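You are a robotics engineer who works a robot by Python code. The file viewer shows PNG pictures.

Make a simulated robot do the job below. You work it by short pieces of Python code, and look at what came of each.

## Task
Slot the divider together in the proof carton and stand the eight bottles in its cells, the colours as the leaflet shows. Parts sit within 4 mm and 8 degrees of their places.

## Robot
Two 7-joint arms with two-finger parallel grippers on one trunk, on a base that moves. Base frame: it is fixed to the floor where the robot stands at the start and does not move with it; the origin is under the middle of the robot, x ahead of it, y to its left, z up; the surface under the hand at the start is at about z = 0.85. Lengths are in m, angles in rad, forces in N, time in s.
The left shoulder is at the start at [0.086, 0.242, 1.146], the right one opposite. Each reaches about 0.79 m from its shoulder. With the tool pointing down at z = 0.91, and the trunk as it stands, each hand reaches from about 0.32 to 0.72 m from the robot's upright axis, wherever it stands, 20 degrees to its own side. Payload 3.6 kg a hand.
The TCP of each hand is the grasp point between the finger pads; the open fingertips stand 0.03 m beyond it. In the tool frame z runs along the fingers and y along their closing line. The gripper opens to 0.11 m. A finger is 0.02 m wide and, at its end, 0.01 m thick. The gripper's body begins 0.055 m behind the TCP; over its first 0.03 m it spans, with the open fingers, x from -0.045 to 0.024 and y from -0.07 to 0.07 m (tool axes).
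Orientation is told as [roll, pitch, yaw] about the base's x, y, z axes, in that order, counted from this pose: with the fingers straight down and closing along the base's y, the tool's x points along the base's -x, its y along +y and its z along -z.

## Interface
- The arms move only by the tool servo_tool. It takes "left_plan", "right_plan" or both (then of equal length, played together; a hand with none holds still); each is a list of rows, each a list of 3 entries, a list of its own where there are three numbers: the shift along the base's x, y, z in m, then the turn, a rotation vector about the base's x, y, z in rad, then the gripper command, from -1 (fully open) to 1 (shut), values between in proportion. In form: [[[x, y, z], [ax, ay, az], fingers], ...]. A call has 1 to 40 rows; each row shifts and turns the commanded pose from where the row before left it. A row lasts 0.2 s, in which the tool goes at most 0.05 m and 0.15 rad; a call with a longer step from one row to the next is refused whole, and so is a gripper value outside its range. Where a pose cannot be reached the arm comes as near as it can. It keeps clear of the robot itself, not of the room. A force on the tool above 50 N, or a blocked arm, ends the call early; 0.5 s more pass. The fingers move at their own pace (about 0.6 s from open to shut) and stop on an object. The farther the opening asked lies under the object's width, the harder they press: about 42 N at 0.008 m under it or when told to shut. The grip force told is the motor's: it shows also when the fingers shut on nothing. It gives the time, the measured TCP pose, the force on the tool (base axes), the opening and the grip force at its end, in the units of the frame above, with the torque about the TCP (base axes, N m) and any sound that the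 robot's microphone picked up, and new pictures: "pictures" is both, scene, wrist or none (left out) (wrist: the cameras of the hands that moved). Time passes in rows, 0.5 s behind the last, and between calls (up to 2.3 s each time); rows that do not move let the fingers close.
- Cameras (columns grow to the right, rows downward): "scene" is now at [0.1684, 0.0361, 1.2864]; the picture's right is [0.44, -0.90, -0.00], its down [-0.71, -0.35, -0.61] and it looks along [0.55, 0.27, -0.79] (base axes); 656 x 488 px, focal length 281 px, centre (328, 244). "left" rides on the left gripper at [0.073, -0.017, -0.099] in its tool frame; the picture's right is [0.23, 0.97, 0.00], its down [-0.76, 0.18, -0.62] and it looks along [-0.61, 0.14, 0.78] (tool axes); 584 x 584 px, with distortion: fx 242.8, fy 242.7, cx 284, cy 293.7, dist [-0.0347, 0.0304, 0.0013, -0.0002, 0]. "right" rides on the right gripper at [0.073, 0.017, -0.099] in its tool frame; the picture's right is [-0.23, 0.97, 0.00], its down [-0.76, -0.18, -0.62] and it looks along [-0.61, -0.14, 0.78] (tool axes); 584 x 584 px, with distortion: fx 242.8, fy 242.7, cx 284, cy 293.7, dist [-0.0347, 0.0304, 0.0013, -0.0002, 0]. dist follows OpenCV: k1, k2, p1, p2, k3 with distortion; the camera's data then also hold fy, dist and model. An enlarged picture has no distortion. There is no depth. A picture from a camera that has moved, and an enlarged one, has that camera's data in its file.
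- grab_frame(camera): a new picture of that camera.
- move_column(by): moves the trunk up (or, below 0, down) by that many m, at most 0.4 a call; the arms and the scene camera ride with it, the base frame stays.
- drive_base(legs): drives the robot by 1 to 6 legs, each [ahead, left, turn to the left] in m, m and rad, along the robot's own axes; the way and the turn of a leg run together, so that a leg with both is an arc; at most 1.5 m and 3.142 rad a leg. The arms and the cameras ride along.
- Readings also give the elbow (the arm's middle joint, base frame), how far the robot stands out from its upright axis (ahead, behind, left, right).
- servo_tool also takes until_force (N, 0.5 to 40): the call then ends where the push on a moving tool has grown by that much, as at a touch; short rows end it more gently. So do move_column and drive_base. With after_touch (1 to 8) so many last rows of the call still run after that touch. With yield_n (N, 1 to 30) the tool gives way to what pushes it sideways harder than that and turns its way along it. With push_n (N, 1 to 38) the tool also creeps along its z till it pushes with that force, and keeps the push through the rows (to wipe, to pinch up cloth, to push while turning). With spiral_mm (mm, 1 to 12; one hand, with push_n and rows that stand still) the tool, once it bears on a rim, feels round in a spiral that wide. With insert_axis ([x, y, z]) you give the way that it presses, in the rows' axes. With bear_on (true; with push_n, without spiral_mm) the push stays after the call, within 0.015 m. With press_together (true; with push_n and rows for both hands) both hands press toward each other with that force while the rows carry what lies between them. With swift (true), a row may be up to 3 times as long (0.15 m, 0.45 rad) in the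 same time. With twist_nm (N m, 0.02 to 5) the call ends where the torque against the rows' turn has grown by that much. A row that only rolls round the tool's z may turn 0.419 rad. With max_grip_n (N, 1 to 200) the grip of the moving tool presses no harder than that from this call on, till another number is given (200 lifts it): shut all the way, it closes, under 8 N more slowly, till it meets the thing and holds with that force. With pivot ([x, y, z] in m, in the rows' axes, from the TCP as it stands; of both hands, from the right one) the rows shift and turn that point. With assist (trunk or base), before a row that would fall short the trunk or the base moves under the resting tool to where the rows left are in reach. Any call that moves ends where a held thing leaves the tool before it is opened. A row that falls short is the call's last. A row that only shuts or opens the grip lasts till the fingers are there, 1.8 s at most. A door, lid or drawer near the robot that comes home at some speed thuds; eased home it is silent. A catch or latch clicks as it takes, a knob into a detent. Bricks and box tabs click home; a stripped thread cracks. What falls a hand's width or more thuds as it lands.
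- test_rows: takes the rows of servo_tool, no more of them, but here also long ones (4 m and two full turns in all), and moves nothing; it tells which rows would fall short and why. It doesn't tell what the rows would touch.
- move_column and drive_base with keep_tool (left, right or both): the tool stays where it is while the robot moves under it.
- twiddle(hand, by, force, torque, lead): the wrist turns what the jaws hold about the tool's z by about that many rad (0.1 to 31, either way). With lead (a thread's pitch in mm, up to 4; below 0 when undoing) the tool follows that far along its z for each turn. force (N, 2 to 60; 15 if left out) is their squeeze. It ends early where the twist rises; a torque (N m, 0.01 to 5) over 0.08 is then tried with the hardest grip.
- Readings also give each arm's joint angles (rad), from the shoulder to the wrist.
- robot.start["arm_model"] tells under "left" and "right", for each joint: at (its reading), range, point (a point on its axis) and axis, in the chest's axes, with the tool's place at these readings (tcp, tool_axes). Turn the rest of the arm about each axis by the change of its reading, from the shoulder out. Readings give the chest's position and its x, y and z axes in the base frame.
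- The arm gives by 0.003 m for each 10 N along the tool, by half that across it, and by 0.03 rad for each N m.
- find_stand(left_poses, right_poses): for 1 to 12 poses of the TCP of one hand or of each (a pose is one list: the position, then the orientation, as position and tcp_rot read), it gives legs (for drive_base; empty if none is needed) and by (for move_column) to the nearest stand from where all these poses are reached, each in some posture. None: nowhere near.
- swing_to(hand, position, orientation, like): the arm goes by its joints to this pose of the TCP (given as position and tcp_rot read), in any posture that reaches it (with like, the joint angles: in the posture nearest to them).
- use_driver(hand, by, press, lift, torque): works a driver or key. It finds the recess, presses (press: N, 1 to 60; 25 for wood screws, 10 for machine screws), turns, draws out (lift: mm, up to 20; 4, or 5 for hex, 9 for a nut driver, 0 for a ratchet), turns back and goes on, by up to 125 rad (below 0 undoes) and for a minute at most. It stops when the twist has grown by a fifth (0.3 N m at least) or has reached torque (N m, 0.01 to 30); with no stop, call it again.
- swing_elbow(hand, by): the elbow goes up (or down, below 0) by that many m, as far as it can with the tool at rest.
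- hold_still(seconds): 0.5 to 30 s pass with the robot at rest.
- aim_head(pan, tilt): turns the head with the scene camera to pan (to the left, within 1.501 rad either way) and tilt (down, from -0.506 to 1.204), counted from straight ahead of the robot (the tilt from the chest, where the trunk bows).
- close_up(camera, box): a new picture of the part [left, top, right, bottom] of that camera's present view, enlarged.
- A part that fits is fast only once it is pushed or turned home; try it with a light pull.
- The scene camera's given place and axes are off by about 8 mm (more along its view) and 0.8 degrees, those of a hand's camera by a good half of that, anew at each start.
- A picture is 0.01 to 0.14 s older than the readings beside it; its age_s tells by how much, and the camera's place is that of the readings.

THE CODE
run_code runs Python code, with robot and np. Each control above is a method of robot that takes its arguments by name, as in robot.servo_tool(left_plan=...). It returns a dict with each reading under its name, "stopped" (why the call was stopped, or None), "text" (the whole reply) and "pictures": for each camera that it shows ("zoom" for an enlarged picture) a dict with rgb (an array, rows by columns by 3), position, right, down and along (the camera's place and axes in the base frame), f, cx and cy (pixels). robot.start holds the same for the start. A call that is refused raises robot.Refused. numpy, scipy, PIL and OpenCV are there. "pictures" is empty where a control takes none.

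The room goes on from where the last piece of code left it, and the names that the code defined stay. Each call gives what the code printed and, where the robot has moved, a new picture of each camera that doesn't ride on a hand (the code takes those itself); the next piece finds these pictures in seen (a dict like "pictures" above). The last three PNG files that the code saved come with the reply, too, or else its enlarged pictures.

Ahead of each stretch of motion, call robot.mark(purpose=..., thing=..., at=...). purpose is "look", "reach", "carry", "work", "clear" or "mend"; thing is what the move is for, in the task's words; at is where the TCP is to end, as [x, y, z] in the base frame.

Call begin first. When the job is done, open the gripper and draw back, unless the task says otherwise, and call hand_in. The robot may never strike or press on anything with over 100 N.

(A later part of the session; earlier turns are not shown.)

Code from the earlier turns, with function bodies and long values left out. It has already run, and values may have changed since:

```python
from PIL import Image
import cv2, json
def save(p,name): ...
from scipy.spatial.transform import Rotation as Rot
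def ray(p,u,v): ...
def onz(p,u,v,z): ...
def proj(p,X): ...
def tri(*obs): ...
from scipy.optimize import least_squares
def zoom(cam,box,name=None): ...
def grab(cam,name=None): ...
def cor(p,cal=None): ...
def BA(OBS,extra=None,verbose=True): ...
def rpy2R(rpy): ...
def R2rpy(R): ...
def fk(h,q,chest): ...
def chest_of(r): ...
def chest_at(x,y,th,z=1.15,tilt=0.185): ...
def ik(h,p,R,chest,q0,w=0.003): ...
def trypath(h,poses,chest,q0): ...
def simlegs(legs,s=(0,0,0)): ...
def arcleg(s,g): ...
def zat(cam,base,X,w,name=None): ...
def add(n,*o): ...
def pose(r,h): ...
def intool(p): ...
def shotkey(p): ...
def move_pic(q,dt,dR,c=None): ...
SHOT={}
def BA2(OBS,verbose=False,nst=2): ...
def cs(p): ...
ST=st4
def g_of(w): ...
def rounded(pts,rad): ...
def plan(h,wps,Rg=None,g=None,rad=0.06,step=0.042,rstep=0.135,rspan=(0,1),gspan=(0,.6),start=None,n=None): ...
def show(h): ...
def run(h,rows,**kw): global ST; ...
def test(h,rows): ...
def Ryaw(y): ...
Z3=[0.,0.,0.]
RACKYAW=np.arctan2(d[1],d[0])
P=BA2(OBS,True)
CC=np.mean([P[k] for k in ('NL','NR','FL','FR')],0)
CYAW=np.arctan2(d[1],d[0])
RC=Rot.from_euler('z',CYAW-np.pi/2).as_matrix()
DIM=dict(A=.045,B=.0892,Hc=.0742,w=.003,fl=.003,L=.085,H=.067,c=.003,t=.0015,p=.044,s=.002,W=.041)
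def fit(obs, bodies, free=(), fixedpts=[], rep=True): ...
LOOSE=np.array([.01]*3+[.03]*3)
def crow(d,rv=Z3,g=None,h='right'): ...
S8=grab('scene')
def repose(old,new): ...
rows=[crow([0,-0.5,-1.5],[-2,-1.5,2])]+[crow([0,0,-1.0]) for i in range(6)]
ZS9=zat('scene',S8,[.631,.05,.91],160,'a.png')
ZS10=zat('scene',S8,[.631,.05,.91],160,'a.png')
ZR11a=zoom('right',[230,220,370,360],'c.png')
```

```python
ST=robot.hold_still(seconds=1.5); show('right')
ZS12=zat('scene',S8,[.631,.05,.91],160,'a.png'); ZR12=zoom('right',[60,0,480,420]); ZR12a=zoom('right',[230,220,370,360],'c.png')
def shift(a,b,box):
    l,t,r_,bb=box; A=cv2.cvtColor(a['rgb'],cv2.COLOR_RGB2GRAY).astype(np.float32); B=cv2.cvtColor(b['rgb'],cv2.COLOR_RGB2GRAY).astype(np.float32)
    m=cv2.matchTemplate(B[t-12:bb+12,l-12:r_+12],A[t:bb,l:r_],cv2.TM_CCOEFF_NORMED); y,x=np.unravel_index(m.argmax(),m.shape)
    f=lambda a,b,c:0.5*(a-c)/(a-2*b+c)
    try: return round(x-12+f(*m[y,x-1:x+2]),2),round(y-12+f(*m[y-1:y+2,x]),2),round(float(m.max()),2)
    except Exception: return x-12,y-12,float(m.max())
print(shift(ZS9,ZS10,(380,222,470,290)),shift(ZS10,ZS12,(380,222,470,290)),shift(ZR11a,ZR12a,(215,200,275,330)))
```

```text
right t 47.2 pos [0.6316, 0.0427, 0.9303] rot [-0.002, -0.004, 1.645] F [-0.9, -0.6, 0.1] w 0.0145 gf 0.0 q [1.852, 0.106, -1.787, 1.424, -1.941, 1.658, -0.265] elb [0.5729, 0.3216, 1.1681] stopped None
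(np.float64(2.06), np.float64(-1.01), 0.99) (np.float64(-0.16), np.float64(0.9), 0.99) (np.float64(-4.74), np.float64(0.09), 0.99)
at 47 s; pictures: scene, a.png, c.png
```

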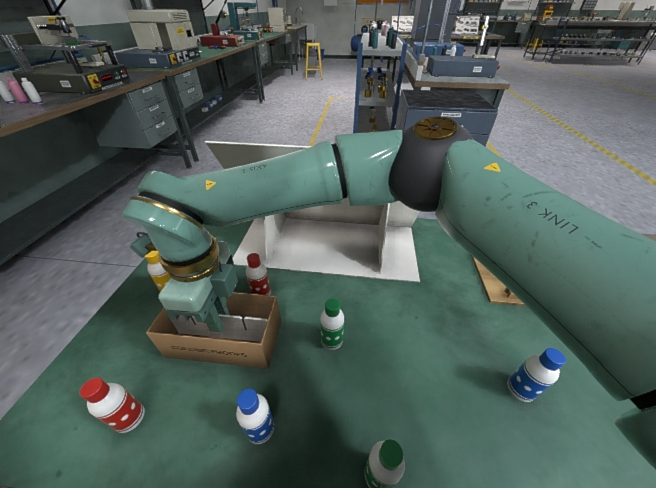

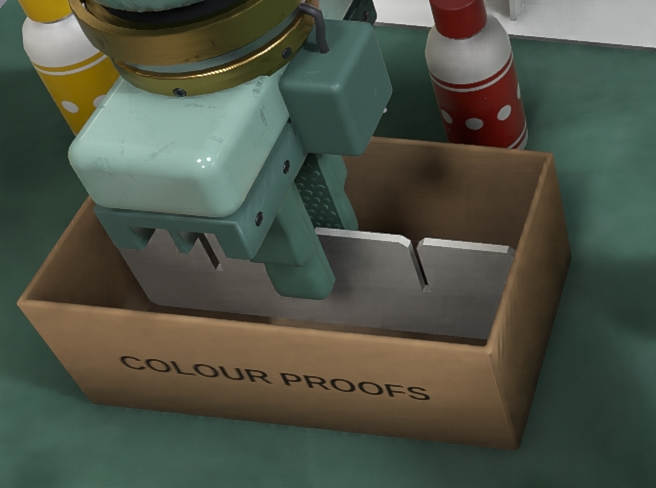

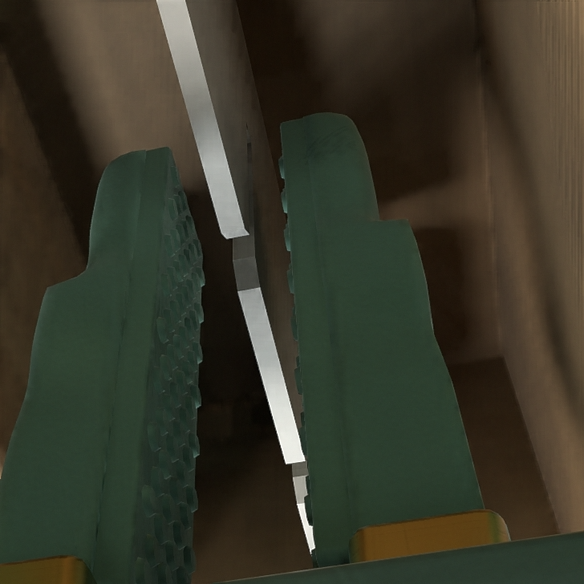

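```python
def est(h):
    p,R=pose(ST,h); p2,R2_,_=fk(h,ST[h+'_joint angles'],chest_of(ST)); U,_,Vt=np.linalg.svd(R+R2_); return (p+p2)/2,U@Vt
UY=np.array([np.cos(RACKYAW),np.sin(RACKYAW),0])
def fetch_cross(k,via=True):
    G=(P[k+'L']+P[k+'R'])/2+0.021*UY; G[2]=0.9345
    st=est('right'); p0=st[0]
    up=[[[0,0,.012],Z3,g_of(.022)],[[0,0,.022],Z3,g_of(.026)]]
    p1=p0+[0,0,.034]
    rows=up+plan('right',[[p0[0],p0[1],1.03],[0.60,0.42,1.04],[G[0],G[1],1.02],[G[0],G[1],G[2]+.012]],Ryaw(RACKYAW),g_of(.026),rad=[.045,.12,.05],rspan=(.06,.85),start=(p1,st[1]),gspan=(0,1e-6))
    rows+=[[[0,0,-.008],Z3,g_of(.022)],[[0,0,-.004],Z3,g_of(.016)]]
    return G,rows
G,rows=fetch_cross('s3'); print(np.round(est('right')[0]+np.cumsum([r_[0] for r_ in rows],0),3))
t=test('right',rows)
if 'every row' in t['text']:
    robot.mark(purpose='reach',thing='first cross strip of the divider',at=G.tolist())
    run('right',rows); st13=ST; print(G,est('right')[0])
    S13=grab('scene'); ZS13=zat('scene',S8,[.631,.05,.91],160,'a.png'); ZR13=zoom('right',[150,80,450,380],'b.png'); ZL13=zoom('left',[0,40,210,250],'c.png')
```

```text
[[0.632 0.042 0.942]
 [0.632 0.042 0.964]
 [0.632 0.042 0.978]
 [0.631 0.047 1.009]
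 [0.628 0.08  1.031]
 [0.625 0.121 1.032]
 [0.621 0.163 1.033]
 [0.618 0.204 1.034]
 [0.615 0.245 1.035]
 [0.611 0.287 1.036]
 [0.606 0.328 1.037]
 [0.597 0.368 1.038]
 [0.582 0.406 1.037]
 [0.561 0.442 1.036]
 [0.535 0.475 1.034]
 [0.505 0.503 1.031]
 [0.474 0.531 1.028]
 [0.443 0.558 1.025]
 [0.413 0.585 1.02 ]
 [0.391 0.604 0.992]
 [0.389 0.606 0.96 ]
 [0.389 0.606 0.946]
 [0.389 0.606 0.938]
 [0.389 0.606 0.934]]
24 rows: every row is in reach
right t 52.3 pos [0.3889, 0.607, 0.9357] rot [-0.002, 0.001, 1.63] F [-1.1, 0.0, 0.1] w 0.0174 gf 0.0 q [2.03, 1.6, -1.901, 1.588, -2.157, 1.836, -1.635] elb [0.6452, 0.7387, 1.1445] stopped None
{"right joints allow a turn about the tool's z of": [4.538, -1.222]}
[0.389  0.606  0.9345] [0.3888 0.6066 0.9358]
at 52 s; pictures: scene, a.png, b.png, c.png
```

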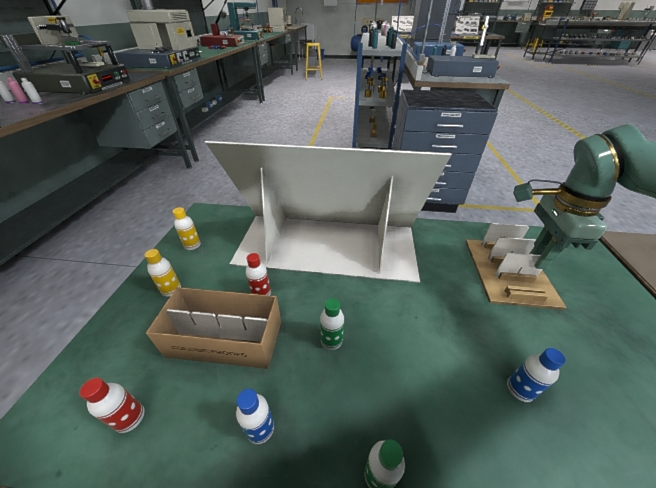

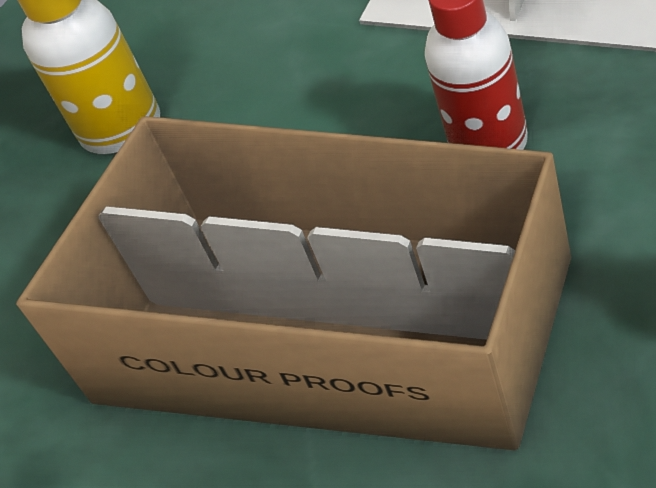

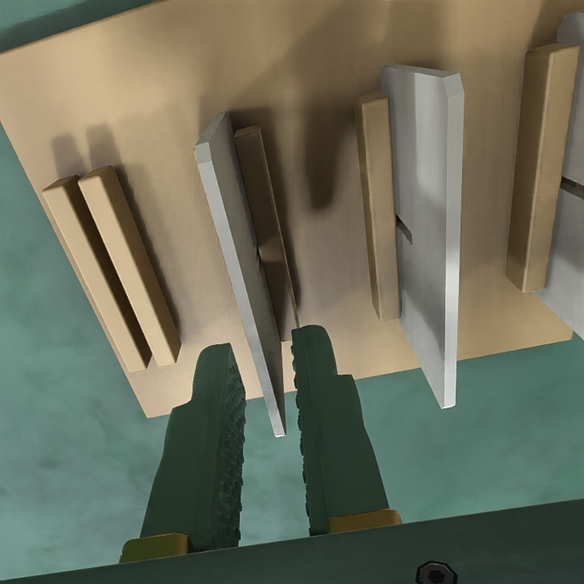

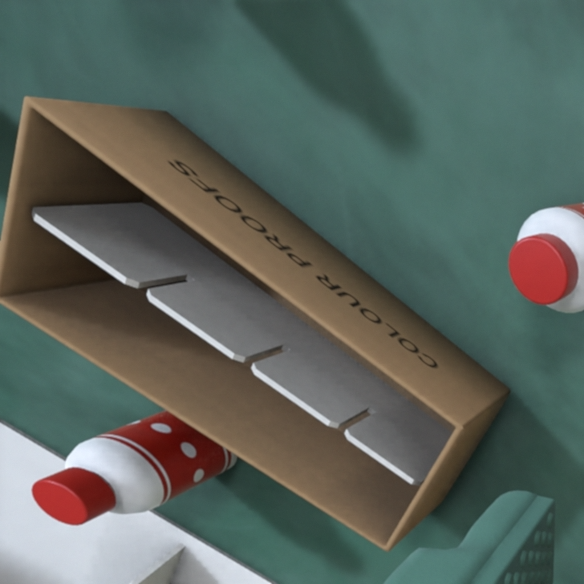

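```python
def cS(p): return [(p,'C','A,-B,0',17,302),(p,'C','A,B,0',492,352),(p,'C','-A,B,0',554,153),(p,'C','A,B,-Hc',520,451)]
def cL(p): return [(p,'C','A,B,0',24,96),(p,'C','A,-B,0',463,426),(p,'C','-A,-B,0',388,552),(p,'C','A,-B,-Hc',511,391)]
o13=cS(ZS13)+cL(ZL13)+[(ZS13,'C','-A,-B,0',143,117),(ZS13,'L','0,c-L,0',105,209.5),(ZS13,'L','0,-p-s-c,0',185,217),(ZS13,'L','0,-p+s+c,0',208,219.5),(ZS13,'L','0,-s-c,0',292,227.5),(ZS13,'L','0,s+c,0',315,230),(ZS13,'L','0,p-s-c,0',401,238.5),(ZS13,'L','0,p+s+c,0',425,241),(ZS13,'L','0,L-c,0',507,249),(ZS13,'L','t,-p,-H/2',220,271),(ZS13,'L','t,0,-H/2',322,281),(ZS13,'L','t,p,-H/2',426,292),
(ZL13,'L','t,L,-c',34,207),(ZL13,'L','t,c-L,0',409,481),(ZL13,'L','t,-p+s,-c',337,425),(ZL13,'L','t,s,-c',245,358),(ZL13,'L','t,p+s,-c',141,283),(ZL13,'W','redN',58,502)]
f13=fit(o13,{'L':(np.array([0,0,-.003,0,0,0]),np.array([.01,.01,.01,.001,.001,.03]))})
LP=f13['L']
def slot_tcp(i,z,off=-0.0215): 
    X=CC+RC@(LP[:3]+Rot.from_rotvec(LP[3:]).apply([0,i*DIM['p'],0])+[off,0,0]); X[2]=z; return X
def carry_cross(i,z=1.006):
    st=est('right'); p0=st[0]; X=slot_tcp(i,z)
    return X,plan('right',[[p0[0],p0[1],1.05],[0.59,0.45,1.075],[X[0],X[1],1.06],X],Ryaw(CYAW+np.pi/2),1.0,rad=[0.06,0.12,0.045],rspan=(.18,.93),start=st,gspan=(0,1e-6))
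X,rows=carry_cross(0)
t=test('right',rows)
if 'every row' in t['text']:
    run('right',[[Z3,Z3,1.0]])
    robot.mark(purpose='carry',thing='first cross strip of the divider',at=slot_tcp(0,0.932).tolist())
    run('right',rows); st14=ST; print(X,est('right')[0])
    ZS14=zat('scene',S8,[.631,.05,.91],160,'a.png'); ZR14=zoom('right',[130,80,430,380],'b.png'); ZL14=zoom('left',[0,40,210,250],'c.png')
```

```text
resid scene C A,-B,0 [0.1 2.4]
  resid left L t,c-L,0 [ 3.9 -0.2]
  resid left L t,-p+s,-c [ 2.3 -0.2]
L mm [-0.07 -0.18 -3.45] mrad [-0.2 -0.1 -7.4] sd [0.3 0.2 0.4 1.  1.  3. ]
 shot scene [ 0.2 -0.8 -0.3 -0.6  0.8  0.2]
 shot left [ 0.3  0.3  0.1  1.8 -1.1  0.9]
21 rows: every row is in reach
right t 53.6 pos [0.3887, 0.6074, 0.936] rot [-0.004, 0.001, 1.63] F [-0.8, 0.2, 1.6] w 0.002 gf 18.2 q [2.028, 1.6, -1.899, 1.587, -2.155, 1.838, -1.639] elb [0.6452, 0.7387, 1.1445] stopped None
{'left_mean force': [-0.12, -0.09, 0.03], 'right_mean force': [-0.46, -0.03, 0.3], "right joints allow a turn about the tool's z of": [4.538, -1.222]}
right t 58.2 pos [0.6111, 0.0386, 1.0051] rot [-0.004, -0.003, -3.065] F [0.1, -0.1, -0.8] w 0.002 gf 18.7 q [1.955, 0.113, -1.696, 1.342, -1.939, 1.841, -2.005] elb [0.5759, 0.3233, 1.2054] stopped None
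{"right joints allow a turn about the tool's z of": [5.411, -1.047]}
[0.6094 0.0394 1.006 ] [0.611  0.0379 1.0054]
at 58 s; pictures: scene, a.png, b.png, c.png
```

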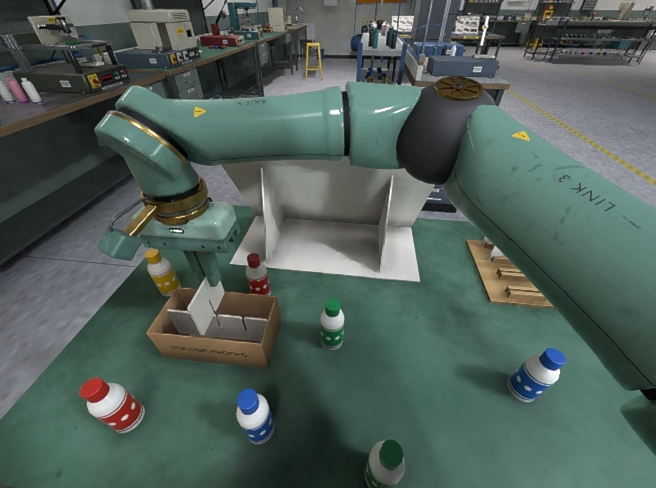

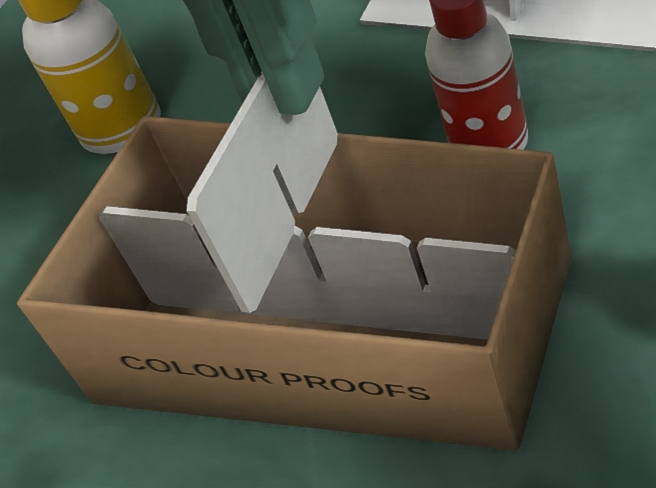

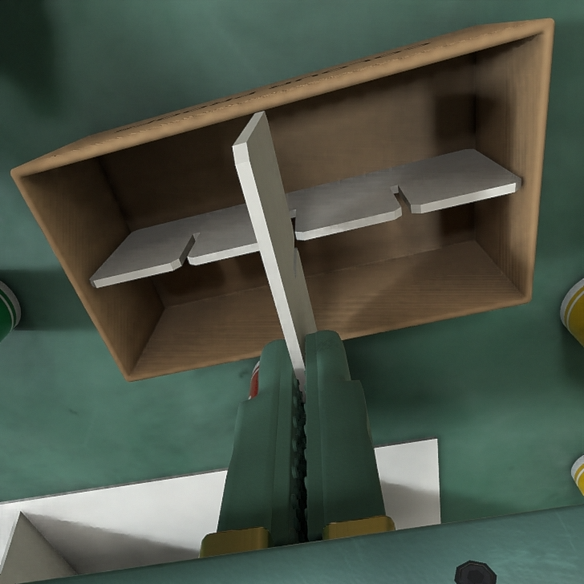

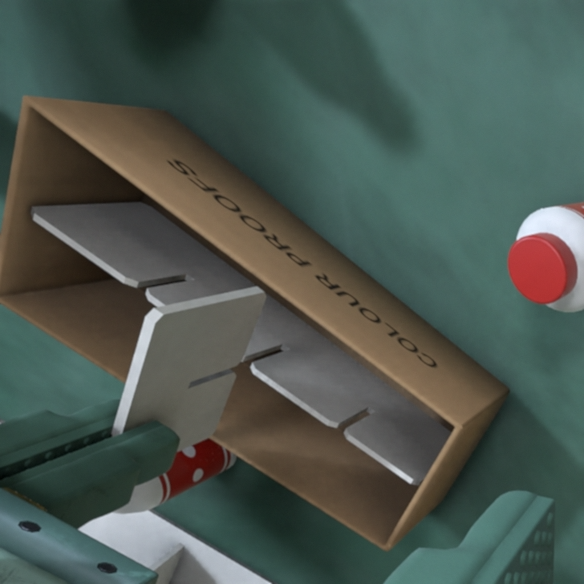

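```python
ZS14a=zoom('scene',[158,266,268,348],'a.png'); ZR14a=zoom('right',[205,120,355,270],'b.png'); ZL14a=zoom('left',[30,110,140,220],'c.png')
```

```text
at 58 s; pictures: a.png, b.png, c.png
```

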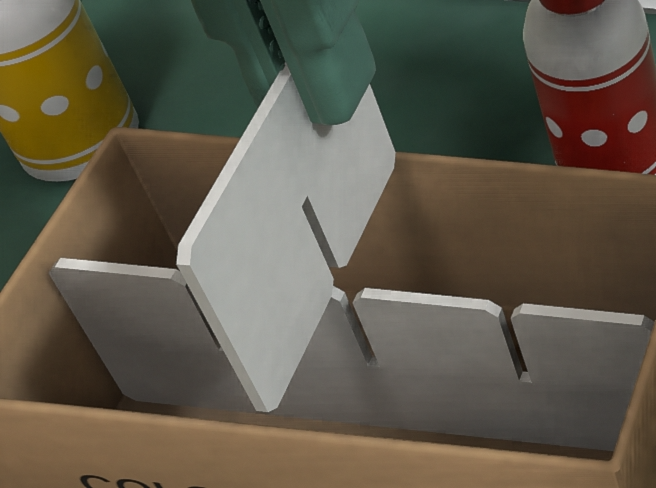

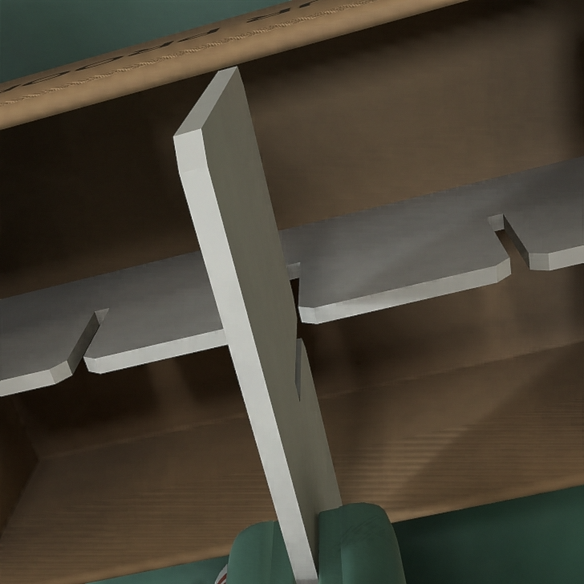

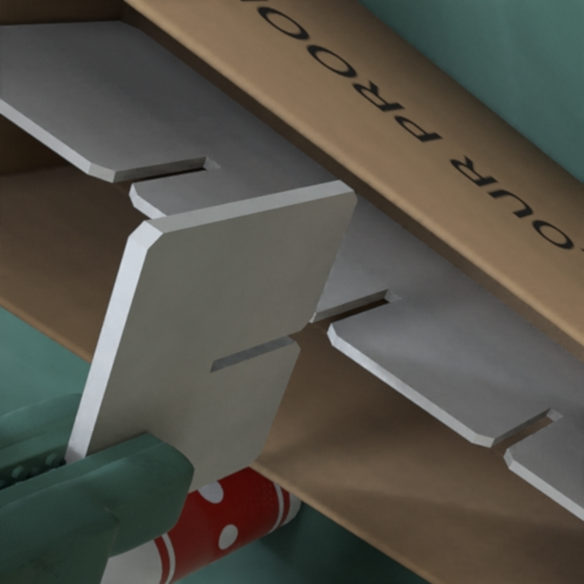

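```python
oL_S=[(ZS14a,'L','0,c-L,0',60,262),(ZS14a,'L','0,s+c,0',364,293),(ZS14a,'L','0,p-s-c,0',489,305),(ZS14a,'L','0,p+s+c,0',523,309),(ZS14a,'L','0,L-c,0',643,320.5),(ZS14a,'L','t,p+s,-H/2',533,383),(ZS14a,'L','t,p-s,-H/2',520,382),(ZS14a,'L','t,s,-H/2',380,367),(ZS14a,'C','-A,-B,0',114,127)]
oX_S=[(ZS14a,'X','W-c,-t,0',178,245),(ZS14a,'X','W-c,t,0',191,247),(ZS14a,'X','W,-t,-c',177,263),(ZS14a,'X','W,t,-c',190,265),(ZS14a,'X','W,t,c-H',268,412),(ZS14a,'X','W,-t,c-H',256,411),(ZS14a,'X','W-c,t,-H',276,407),(ZS14a,'X','-s,t,-H/2',307,196),(ZS14a,'X','s,t,-H/2',302,206),(ZS14a,'X','-s,t,c-H',338,267),(ZS14a,'X','-s-c,t,-H',346,265),(ZS14a,'X','-W,t,c-H',395,153)]
oL_R=[(ZR14a,'L','t,-p-s,-H/2',503,214),(ZR14a,'L','t,-p+s,-H/2',487,218),(ZR14a,'L','t,-s,-H/2',300,262),(ZR14a,'L','t,p-s,-H/2',109,308),(ZR14a,'L','t,p+s,-H/2',95,312),(ZR14a,'L','-t,-s-c,0',317,323),(ZR14a,'L','t,-s-c,0',314,309),(ZR14a,'L','-t,-p+s+c,0',497,281),(ZR14a,'L','-t,-p-s-c,0',549,270),(ZR14a,'L','-t,p-s-c,0',102,373),(ZR14a,'L','-t,p+s+c,0',55,383),
(ZR14,'L','0,L-c,0',96,284),(ZR14,'L','0,c-L,0',516,187),(ZR14,'C','A,B,0',9,171),(ZR14,'C','A,-B,0',555,18),(ZR14,'C','-A,B,0',128,382),(ZR14,'C','-A,-B,0',532,303)]
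oX_R=[(ZR14a,'X','W,t,-c',174,135),(ZR14a,'X','W,-t,-c',201,128),(ZR14a,'X','W-c,t,0',180,174),(ZR14a,'X','W-c,-t,0',208,167),(ZR14a,'X','W,t,c-H',219,70),(ZR14a,'X','W,-t,c-H',237,66),(ZR14a,'X','-s,-t,c-H',303,339),(ZR14a,'X','-s,-t,-H/2',299,401)]
oL_L=[(ZL14a,'L','t,p+s,-H/2',206,157),(ZL14a,'L','t,s,-H/2',387,289),(ZL14a,'L','t,-p+s,-H/2',551,409),(ZL14a,'L','t,p+s+c,0',91,163),(ZL14a,'L','t,p+s,-c',115,171),(ZL14a,'L','t,-p+s,-c',494,439),(ZL14a,'L','t,-s,-c',334,322)]
oX_L=[(ZL14a,'X','W,t,-c',147,221),(ZL14a,'X','W,-t,-c',163,233),(ZL14a,'X','W-c,t,0',130,237),(ZL14a,'X','W-c,-t,0',146,250),(ZL14a,'X','W,t,c-H',340,180),(ZL14a,'X','W,-t,c-H',354,192),(ZL14a,'X','-s,-t,-H/2',210,373),(ZL14a,'X','-s,-t,c-H',295,342)]
FLAT=np.array([.01,.01,.01,.001,.001,.03])
f14=fit(oL_S+oX_S+oL_R+oX_R+oL_L+oX_L+cS(ZS14)+cL(ZL14),{'L':(np.array([0,0,-.003,0,0,0]),FLAT),'X':(np.array([0,0,.07,0,0,0]),LOOSE)},free=['W','H','s','t','c','p','A','B','L'])
```

```text
resid left L t,-s,-c [-2.7  1.4]
L mm [ 0.22  0.28 -3.59] mrad [-0.1 -0.1 -4.5] sd [0.2 0.1 0.3 1.  1.  1.7]
X mm [ 2.54 -0.83 70.55] mrad [4.  7.1 1.2] sd [0.3 0.2 0.3 2.  2.2 2.9]
 shot scene [ 0.1 -0.4 -0.1  0.1  1.1  1.3]
 shot right [-1.1  0.3  0.9  1.4  0.9  1.1]
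 shot left [ 0.2  0.8  0.2  0.7 -0.8 -0.4]
{'W': 41.04, 'H': 66.2, 's': 1.73, 't': 1.46, 'c': 3.11, 'p': 44.08, 'A': 45.15, 'B': 89.31, 'L': 85.13}
at 58 s; pictures: none, as the robot has not moved
```

```python
DIM.update(W=.04104,H=.0662,s=.00175,t=.00148,c=.00305,p=.04408,A=.04515,B=.0893,L=.0851)
from scipy.ndimage import map_coordinates
def profile(kind):
    D=DIM; c,H,s=D['c'],D['H'],D['s']
    if kind=='L':
        L=D['L']; pts=[(-L,-c),(c-L,0)]
        for k in (-1,0,1):
            a=k*D['p']; pts+=[(a-s-c,0),(a-s,-c),(a-s,-H/2),(a+s,-H/2),(a+s,-c),(a+s+c,0)]
        pts+=[(L-c,0),(L,-c),(L,c-H),(L-c,-H),(c-L,-H),(-L,c-H)]
    else:
        L=D['W']; pts=[(-L,-c),(c-L,0),(L-c,0),(L,-c),(L,c-H),(L-c,-H),(s+c,-H),(s,c-H),(s,-H/2),(-s,-H/2),(-s,c-H),(-s-c,-H),(c-L,-H),(-L,c-H)]
    return np.array(pts)
def inpoly(poly,q):
    x,y=q[:,0:1],q[:,1:2]; a=poly; b=np.roll(poly,-1,0)
    cond=((a[:,1]>y)!=(b[:,1]>y))&(x<(b[:,0]-a[:,0])*(y-a[:,1])/(b[:,1]-a[:,1]+1e-15)+a[:,0]); return cond.sum(1)%2==1
def hitbox(o,X,lo,hi):
    d=o-X; 
    with np.errstate(divide='ignore',invalid='ignore'): t1=(np.array(lo)-X)/d; t2=(np.array(hi)-X)/d
    tn=np.minimum(t1,t2).max(1); tf=np.maximum(t1,t2).min(1); return (tf>np.maximum(tn,1e-4))&(tn<1)
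def bodyT(v): return CC+RC@v[:3],RC@Rot.from_rotvec(v[3:]).as_matrix()
def samples(b):
    k=b[0]; poly=profile(k); X=[];Dd=[]
    for a,c_ in zip(poly,np.roll(poly,-1,0)):
        l=np.linalg.norm(c_-a); n=max(1,int(l/.002))
        for s in (np.arange(n)+.5)/n:
            q=a+(c_-a)*s; d=(c_-a)/l
            for sg in (-1,1):
                X.append([sg*DIM['t'],q[0],q[1]] if k=='L' else [q[0],sg*DIM['t'],q[1]]); Dd.append([0,d[0],d[1]] if k=='L' else [d[0],0,d[1]])
    return np.array(X),np.array(Dd)
def occluded(o,X,bodies,hands,cam):
    occ=np.zeros(len(X),bool); D=DIM
    for b,v in bodies.items():
        t,R=bodyT(v); ol=R.T@(o-t); Xl=(X-t)@R; n,a=(0,1) if b[0]=='L' else (1,0); poly=profile(b[0])
        for f in (-.97,-.5,0,.5,.97):
            s=(f*D['t']-Xl[:,n])/(ol[n]-Xl[:,n]); Q=Xl+(ol-Xl)*s[:,None]; occ|=(s>0)&(s<1)&inpoly(poly,Q[:,[a,2]])
    ol=RC.T@(o-CC); Xl=(X-CC)@RC; A,B,w,Hc=D['A'],D['B'],D['w'],D['Hc']
    for lo,hi in (([A-w,-B,-Hc],[A,B,.001]),([-A,-B,-Hc],[w-A,B,.001]),([-A,B-w,-Hc],[A,B,.001]),([-A,-B,-Hc],[A,w-B,.001])): occ|=hitbox(ol,Xl,lo,hi)
    for h,(t,R,wd) in hands.items():
        ol=R.T@(o-t); Xl=(X-t)@R
        bx=[([-.012,wd/2-.001,-.06],[.012,wd/2+.017,.032]),([-.012,-wd/2-.017,-.06],[.012,-wd/2+.001,.032])]
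        if h!=cam: bx+=[([-.05,-.075,-.2],[.03,.075,-.035]),([.04,-.045,-.14],[.11,.045,-.07])]
        for lo,hi in bx: occ|=hitbox(ol,Xl,lo,hi)
    return occ
def efit(pics,bodies,obs=[],radii=(6,4,3,2.5),st=None,shot0={},names=('a.png','b.png','c.png')):
    st=st or ST; hands={h:(*pose(st,h),st[h+'_width']) for h in ('left','right')}
    bn=list(bodies); shots=[]
    for p in list(pics)+[o[0] for o in obs]:
        if shotkey(p) not in shots: shots.append(shotkey(p))
    nb=6*len(bn); x=np.concatenate([bodies[b][0] for b in bn]+[SHOT.get(k,shot0.get(k[0],np.zeros(6))) for k in shots]); SM={b:samples(b) for b in bn}
    gray={id(p):cv2.GaussianBlur(cv2.cvtColor(p['rgb'],cv2.COLOR_RGB2GRAY).astype(np.float32),(0,0),.8) for p in pics}
    base={id(p):cor(p) for p in list(pics)+[o[0] for o in obs]}
    def camof(p,x):
        s=x[nb+6*shots.index(shotkey(p)):][:6]; return move_pic(base[id(p)],s[:3],Rot.from_rotvec(s[3:]).as_matrix())
    pts=[(p,b,P[ex] if b=='W' else np.array(eval(ex,{},DIM),float),u,v) for p,b,ex,u,v in obs]
    for rad in radii:
        M=[]; cur={b:x[6*i:6*i+6] for i,b in enumerate(bn)}
        for p in pics:
            q=camof(p,x)
            for i,b in enumerate(bn):
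                t,R=bodyT(cur[b]); Xl,Dl=SM[b]; X=Xl@R.T+t; uv=proj(q,X); H_,W_=gray[id(p)].shape
                ok=~occluded(q['position'],X,cur,hands,p['cam'])&(uv[:,0]>9)&(uv[:,0]<W_-9)&(uv[:,1]>9)&(uv[:,1]<H_-9)
                if ok.sum()<3: continue
                Xl,X,uv=Xl[ok],X[ok],uv[ok]; tg=proj(q,X+Dl[ok]@R.T*1e-4)-uv; tg/=np.linalg.norm(tg,axis=1)[:,None]; nr=tg[:,::-1]*[1,-1]
                ss=np.arange(-rad-.5,rad+.51,.25); pr=0
                for al in (-1.5,0,1.5):
                    Q=uv[:,None]+nr[:,None]*ss[None,:,None]+tg[:,None]*al-.5; pr=pr+map_coordinates(gray[id(p)],[Q[...,1],Q[...,0]],order=1)/3
                g=np.abs(pr[:,4:]-pr[:,:-4]); sc=ss[2:-2]; j=(g*np.exp(-(sc/rad)**2/2)).argmax(1)
                for _ in range(6):
                    ar=np.arange(len(j)); j=np.clip(j+np.where(g[ar,np.minimum(j+1,len(sc)-1)]>g[ar,j],1,np.where(g[ar,np.maximum(j-1,0)]>g[ar,j],-1,0)),0,len(sc)-1)
                gm=g[np.arange(len(j)),j]; k=(gm>3)&(j>0)&(j<len(sc)-1)
                M.append((p,i,Xl[k],(uv+nr*sc[j][:,None])[k],nr[k],uv))
        def res(x):
            out=[]; cam={}
            for p in list(pics)+[o[0] for o in obs]:
                if id(p) not in cam: cam[id(p)]=camof(p,x)
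            TT=[bodyT(x[6*i:6*i+6]) for i in range(len(bn))]
            for p,i,Xl,uv,nr,_ in M:
                if len(Xl): out.append(((proj(cam[id(p)],Xl@TT[i][1].T+TT[i][0])-uv)*nr).sum(1)/1.2)
            for p,b,X,u,v in pts:
                X=X if b=='W' else CC+RC@X if b=='C' else TT[bn.index(b)][1]@X+TT[bn.index(b)][0]
                out.append((proj(cam[id(p)],X)[0]-[u,v])/1.0)
            out.append((x[nb:].reshape(-1,6)/([.001]*3+[.002]*3)).ravel())
            for i,b in enumerate(bn): out.append((x[6*i:6*i+6]-bodies[b][0])/bodies[b][1])
            return np.concatenate(out)
        s=least_squares(res,x,loss='soft_l1',x_scale=.01,max_nfev=15); x=s.x
    out={}
    for i,b in enumerate(bn):
        v=x[6*i:6*i+6]; out[b]=v; print(b,'top mm',np.round(v[:3]*1e3,2),'mrad',np.round(v[3:]*1e3,1),'mid',np.round((v[:3]+np.cross(v[3:],[0,0,-DIM['H']/2]))[:2]*1e3,2),'bottom',np.round((v[:3]+np.cross(v[3:],[0,0,-DIM['H']]))[:2]*1e3,2))
    for k,v in zip(shots,x[nb:].reshape(-1,6)): SHOT[k]=v; out[k[0]]=v; print(' shot',k[0],np.round(v*1e3,1))
    print(' edge samples',sum(len(m[2]) for m in M),'of',sum(len(m[5]) for m in M),'median px',round(float(np.median(np.abs(s.fun)))*1.2,2))
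    for p,nm in zip(pics,names):
        im=p['rgb'].copy()
        for m in M:
            if m[0] is p:
                for u,v in m[5]: im[int(v),int(u)]=(255,0,0) if m[1]==0 else (0,0,255)
        Image.fromarray(im).save(nm)
    return out
cR14=[o for o in oL_R if o[1]=='C']
e14=efit([ZS14a,ZR14a,ZL14a,ZR14],{'L':(f14['L'],FLAT),'X':(f14['X'],LOOSE)},cS(ZS14)+cL(ZL14)+cR14,radii=(3,2.5))
def mv(v,d,rv=Z3): return np.asarray(v)+np.r_[d,rv]*1e-3
def look3():
    return zoom('scene',[158,266,268,348]),zoom('right',[180,90,380,290]),zoom('left',[20,90,150,220]),zat('scene',S8,[.631,.05,.91],160),zoom('left',[0,40,210,250])
if np.abs((e14['X']-e14['L']-f14['X']+f14['L'])[:2]).max()<.0006:
    dd=(e14['L']-e14['X'])[:2]*1e3+[-.06,.12]; print(dd)
    run('right',[crow([dd[0],dd[1],-3],[-4,-6,-4]),crow([0,0,-4]),crow([0,0,-3])]); 
    V15=look3()
    e15=efit(V15[:3],{'L':(e14['L'],FLAT*[.03,.03,.03,1,1,.1]),'X':(mv(e14['X'],[*dd,-10],[-4,-6,-4]),LOOSE)},cS(V15[3])+cL(V15[4]),radii=(8,6,4,3,2.5),shot0=e14)
```

```text
L top mm [ 0.33  0.22 -3.15] mrad [ 0.1 -0.1 -4.2] mid [0.33 0.22] bottom [0.33 0.22]
X top mm [ 2.37 -0.69 70.22] mrad [3.1 5.6 1.9] mid [ 2.18 -0.58] bottom [ 2.   -0.48]
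 shot scene [-0.1 -0.8 -0.6  0.1  0.8  0.5]
 shot right [-1.5  0.5  1.1  0.2 -1.8  1.5]
 shot left [ 0.3  0.8 -0.3  0.8  0.4 -0.9]
 edge samples 1821 of 2005 median px 0.27
[-2.1016  1.0243]
right t 59.3 pos [0.607, 0.0384, 0.9948] rot [0.006, 0.007, -3.067] F [-0.3, 0.2, 0.0] w 0.002 gf 18.0 q [1.929, 0.122, -1.698, 1.344, -1.943, 1.815, -1.998] elb [0.5736, 0.327, 1.1957] stopped None
{"right joints allow a turn about the tool's z of": [5.411, -1.047]}
L top mm [ 0.53  0.   -3.05] mrad [ 0.3 -0.3 -4.2] mid [0.54 0.02] bottom [0.55 0.03]
X top mm [-0.01 -0.53 59.58] mrad [-5.3 -4.5  2.1] mid [ 0.14 -0.7 ] bottom [ 0.29 -0.88]
 shot scene [ 0.  -0.7 -0.2 -0.   0.5  0.6]
 shot right [ 0.2  1.   0.3 -0.9 -0.9 -0.6]
 shot left [ 0.5  0.8 -0.3  0.7  0.4 -0.2]
 edge samples 1377 of 1524 median px 0.28
at 59 s; pictures: scene, a.png, b.png, c.png
```

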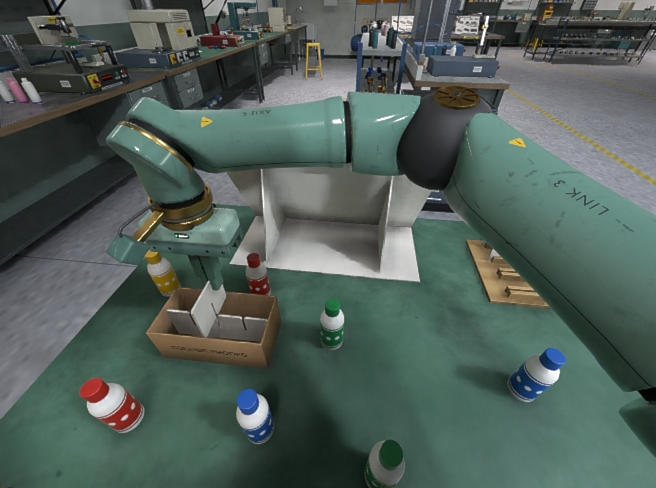

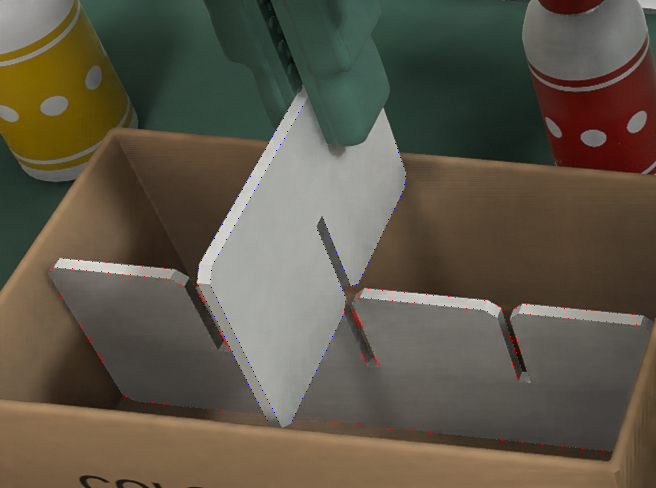

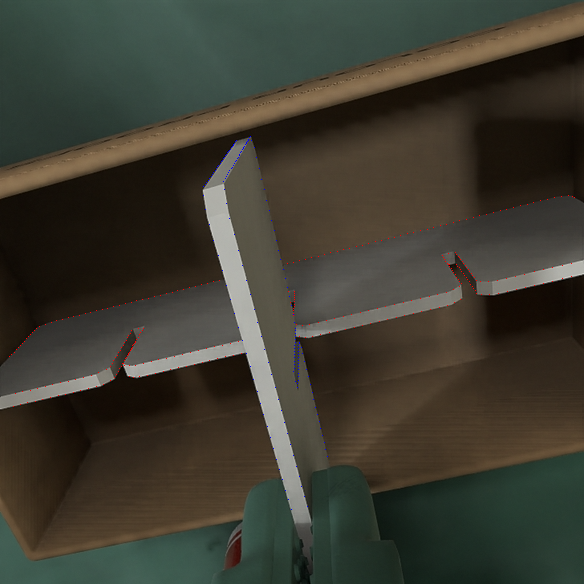

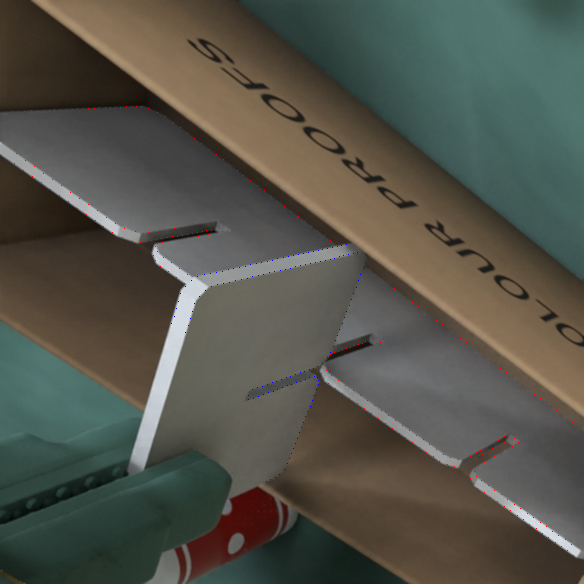

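```python
robot.mark(purpose='work',thing='first cross strip of the divider',at=slot_tcp(0,0.932).tolist())
rows=[crow([0.3,0.4,-1.5],[1,1,-2]),crow([0,0,-2]),crow([0,0,-2.5])]+[crow([0,0,-3.6]) for i in range(15)]+[crow([0,0,-1.3]) for i in range(4)]
run('right',rows,until_force=4)
V16=look3()
dz=(ST['right_position'][2]-0.9948)*1e3
e16=efit(V16[:3],{'L':(e15['L'],LOOSE),'X':(mv(e15['X'],[.3,.4,dz]),LOOSE)},cS(V16[3])+cL(V16[4]),radii=(8,6,4,3,2.5),shot0=e15)
```

```text
right t 64.3 pos [0.6063, 0.0409, 0.9325] rot [0.005, 0.004, -3.068] F [0.9, 1.1, 1.8] w 0.002 gf 18.4 q [1.817, 0.126, -1.74, 1.351, -1.99, 1.707, -1.939] elb [0.5665, 0.327, 1.1618] stopped stopped in row 22 (right hand): the force on the tool changed by as much as was asked; the commanded pose now lies on the row's line, as far along as the tool got
{"right joints allow a turn about the tool's z of": [5.236, -1.047], 'stopped in row 22 (right hand)': "the force on the tool changed by as much as was asked; the commanded pose now lies on the row's line, as far along as the tool got"}
L top mm [-0.44  1.18 -2.45] mrad [-1.1 -3.  -1.3] mid [-0.34  1.14] bottom [-0.24  1.1 ]
X top mm [-1.16  1.79  3.2 ] mrad [ -3.3 -23.7   1.7] mid [-0.37  1.68] bottom [0.41 1.57]
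 shot scene [ 0.1 -0.8 -0.6 -0.3  1.2  0.8]
 shot right [ -4.5   1.5   6.    0.3 -36.3   0.7]
 shot left [ 0.4  0.7 -0.6  1.1  0.7 -0.6]
 edge samples 545 of 706 median px 0.26
at 64 s; pictures: scene, a.png, b.png, c.png
```

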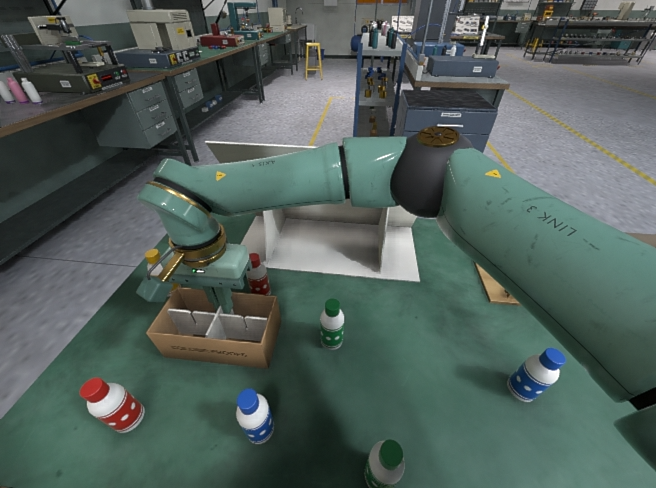

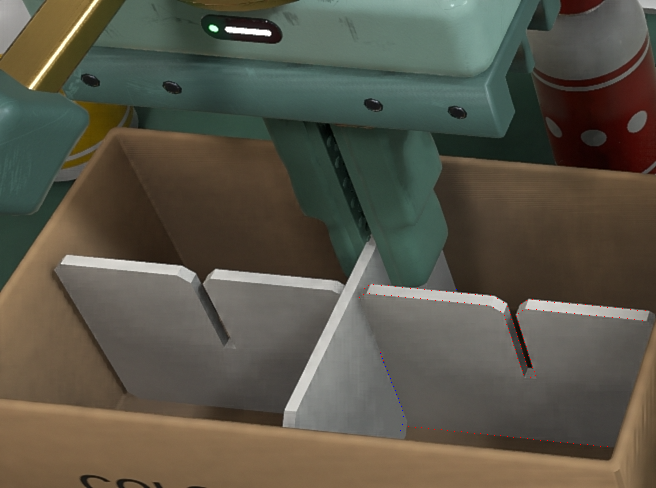

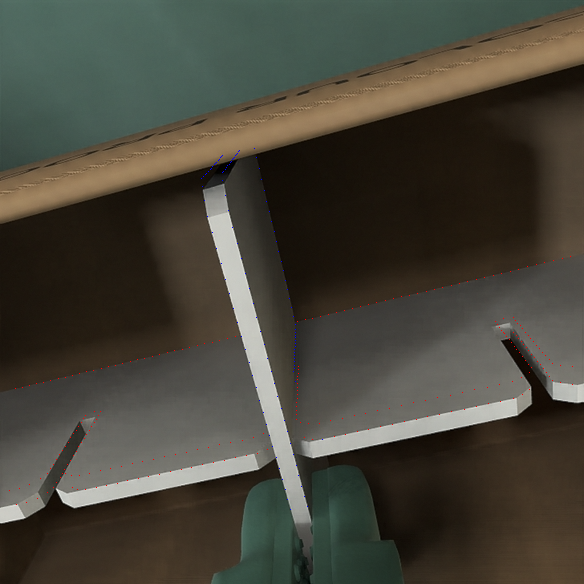

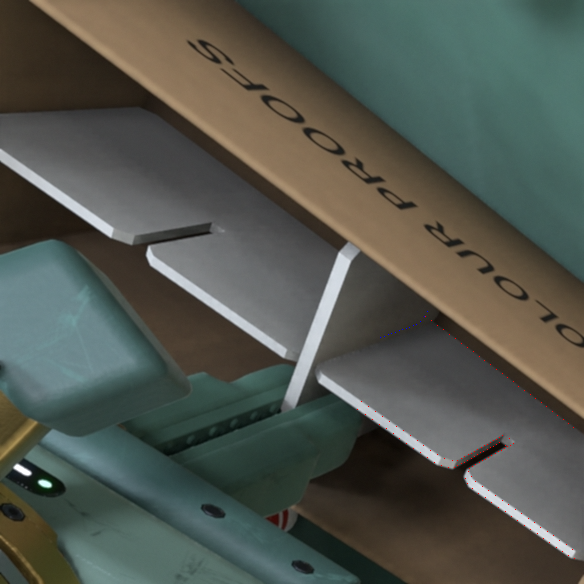

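```python
import inspect
def occluded(o,X,bodies,hands,cam):
    occ=np.zeros(len(X),bool); D=DIM
    for b,v in bodies.items():
        t,R=bodyT(v); ol=R.T@(o-t); Xl=(X-t)@R; n,a=(0,1) if b[0]=='L' else (1,0); poly=profile(b[0])
        for f in (-.97,-.5,0,.5,.97):
            s=(f*D['t']-Xl[:,n])/(ol[n]-Xl[:,n]); Q=Xl+(ol-Xl)*s[:,None]; occ|=(s>0)&(s<1)&inpoly(poly,Q[:,[a,2]])
    ol=RC.T@(o-CC); Xl=(X-CC)@RC; A,B,w,Hc=D['A'],D['B'],D['w'],D['Hc']
    for lo,hi in (([A-w,-B,-Hc],[A,B,.001]),([-A,-B,-Hc],[w-A,B,.001]),([-A,B-w,-Hc],[A,B,.001]),([-A,-B,-Hc],[A,w-B,.001])): occ|=hitbox(ol,Xl,lo,hi)
    for h,(t,R,wd) in hands.items():
        ol=R.T@(o-t); Xl=(X-t)@R; sg=1 if h=='right' else -1
        bx=[([-.012,wd/2-.001,-.06],[.012,wd/2+.016,.032]),([-.012,-wd/2-.016,-.06],[.012,-wd/2+.001,.032])]
        if h!=cam: bx+=[([-.028,-.072,-.2],[.028,.072,-.04]),([.06,sg*.02-.03,-.14],[.12,sg*.02+.03,-.08])]
        for lo,hi in bx: occ|=hitbox(ol,Xl,lo,hi)
    return occ
def fetch_cross(k):
    G=(P[k+'L']+P[k+'R'])/2+0.021*UY; G[2]=0.9345
    st=est('right'); p0=st[0]
    up=[[Z3,Z3,g_of(.018)],[[0,0,.012],Z3,g_of(.022)],[[0,0,.022],Z3,g_of(.026)]]
    p1=p0+[0,0,.034]
    rows=up+plan('right',[[p0[0],p0[1],1.035],[0.59,0.47,1.045],[G[0],G[1],1.02],[G[0],G[1],G[2]+.012]],Ryaw(RACKYAW+.003),g_of(.026),rad=[.045,.12,.05],rspan=(.04,.85),start=(p1,st[1]),gspan=(0,1e-6))
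    rows+=[[[0,0,-.008],Z3,g_of(.022)],[[0,0,-.004],Z3,g_of(.016)]]
    return G,rows
def leafclear(h,rows):
    p,R=est(h); m=9
    E=np.array([P['TL']+(P['TR']-P['TL'])*s for s in np.linspace(0,1,30)]+[P['TL']+(P['BR']-P['TR'])*s for s in np.linspace(0,1,30)])
    for r_ in rows:
        p=p+r_[0]; R=Rot.from_rotvec(r_[1]).as_matrix()@R
        for c,rad in (([.09,.02 if h=='right' else -.02,-.11],.04),([0,.055,-.07],.04),([0,-.055,-.07],.04),([0,0,-.15],.06)):
            m=min(m,np.linalg.norm(E-(p+R@c),axis=1).min()-rad)
    return round(float(m),3)
G,rows=fetch_cross('s2'); lc=leafclear('right',rows); print('leaflet clearance',lc)
t=test('right',rows)
if 'every row' in t['text'] and lc>.04:
    robot.mark(purpose='clear',thing='first cross strip of the divider',at=[0.607,0.04,0.97])
    run('right',rows[:1])
    robot.mark(purpose='reach',thing='second cross strip of the divider',at=G.tolist())
    run('right',rows[1:]); print(G,est('right')[0])
    V17=look3(); ZR17=zoom('right',[150,80,450,380],'c.png')
    e17=efit([V17[0],V17[2],V17[4]],{'L':(mv(e15['L'],[-1.2,1.2,0]),FLAT),'X0':(mv(e15['L'],[-1.2,1.4,0]),FLAT*[1,1,1,5,5,1])},cS(V17[3])+cL(V17[4]),radii=(6,4,3,2.5),shot0=e15,names=('a.png','b.png'))
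```

```text
leaflet clearance 0.05
26 rows: every row is in reach
right t 64.9 pos [0.6071, 0.0401, 0.9311] rot [0.003, 0.007, -3.066] F [-0.3, -0.6, 0.4] w 0.0183 gf 0.2 q [1.815, 0.124, -1.74, 1.351, -1.991, 1.707, -1.937] elb [0.5687, 0.3263, 1.1593] stopped None
{'left_mean force': [0.0, -0.08, 0.11], 'right_mean force': [0.0, 0.13, 0.75], "right joints allow a turn about the tool's z of": [5.236, -1.047]}
right t 70.4 pos [0.3374, 0.6032, 0.9334] rot [-0.005, -0.004, 1.636] F [0.8, 0.2, -1.0] w 0.0172 gf 0.0 q [1.868, 1.433, -1.784, 1.314, -2.087, 1.785, -1.728] elb [0.6077, 0.7031, 1.149] stopped None
{"right joints allow a turn about the tool's z of": [4.712, -1.222]}
[0.3391 0.6031 0.9345] [0.3376 0.6028 0.9334]
L top mm [-0.34  1.22 -2.99] mrad [ 0.1 -0.9 -2. ] mid [-0.31  1.22] bottom [-0.29  1.22]
X0 top mm [-0.58  1.01 -3.07] mrad [-1.2  0.4  0.6] mid [-0.59  0.97] bottom [-0.61  0.93]
 shot scene [-0.  -0.7 -0.3 -0.2  0.2  0.6]
 shot left [ 0.8  0.4 -0.4  1.5  0.9 -0.9]
 edge samples 1237 of 1371 median px 0.29
at 70 s; pictures: scene, c.png, a.png, b.png
```

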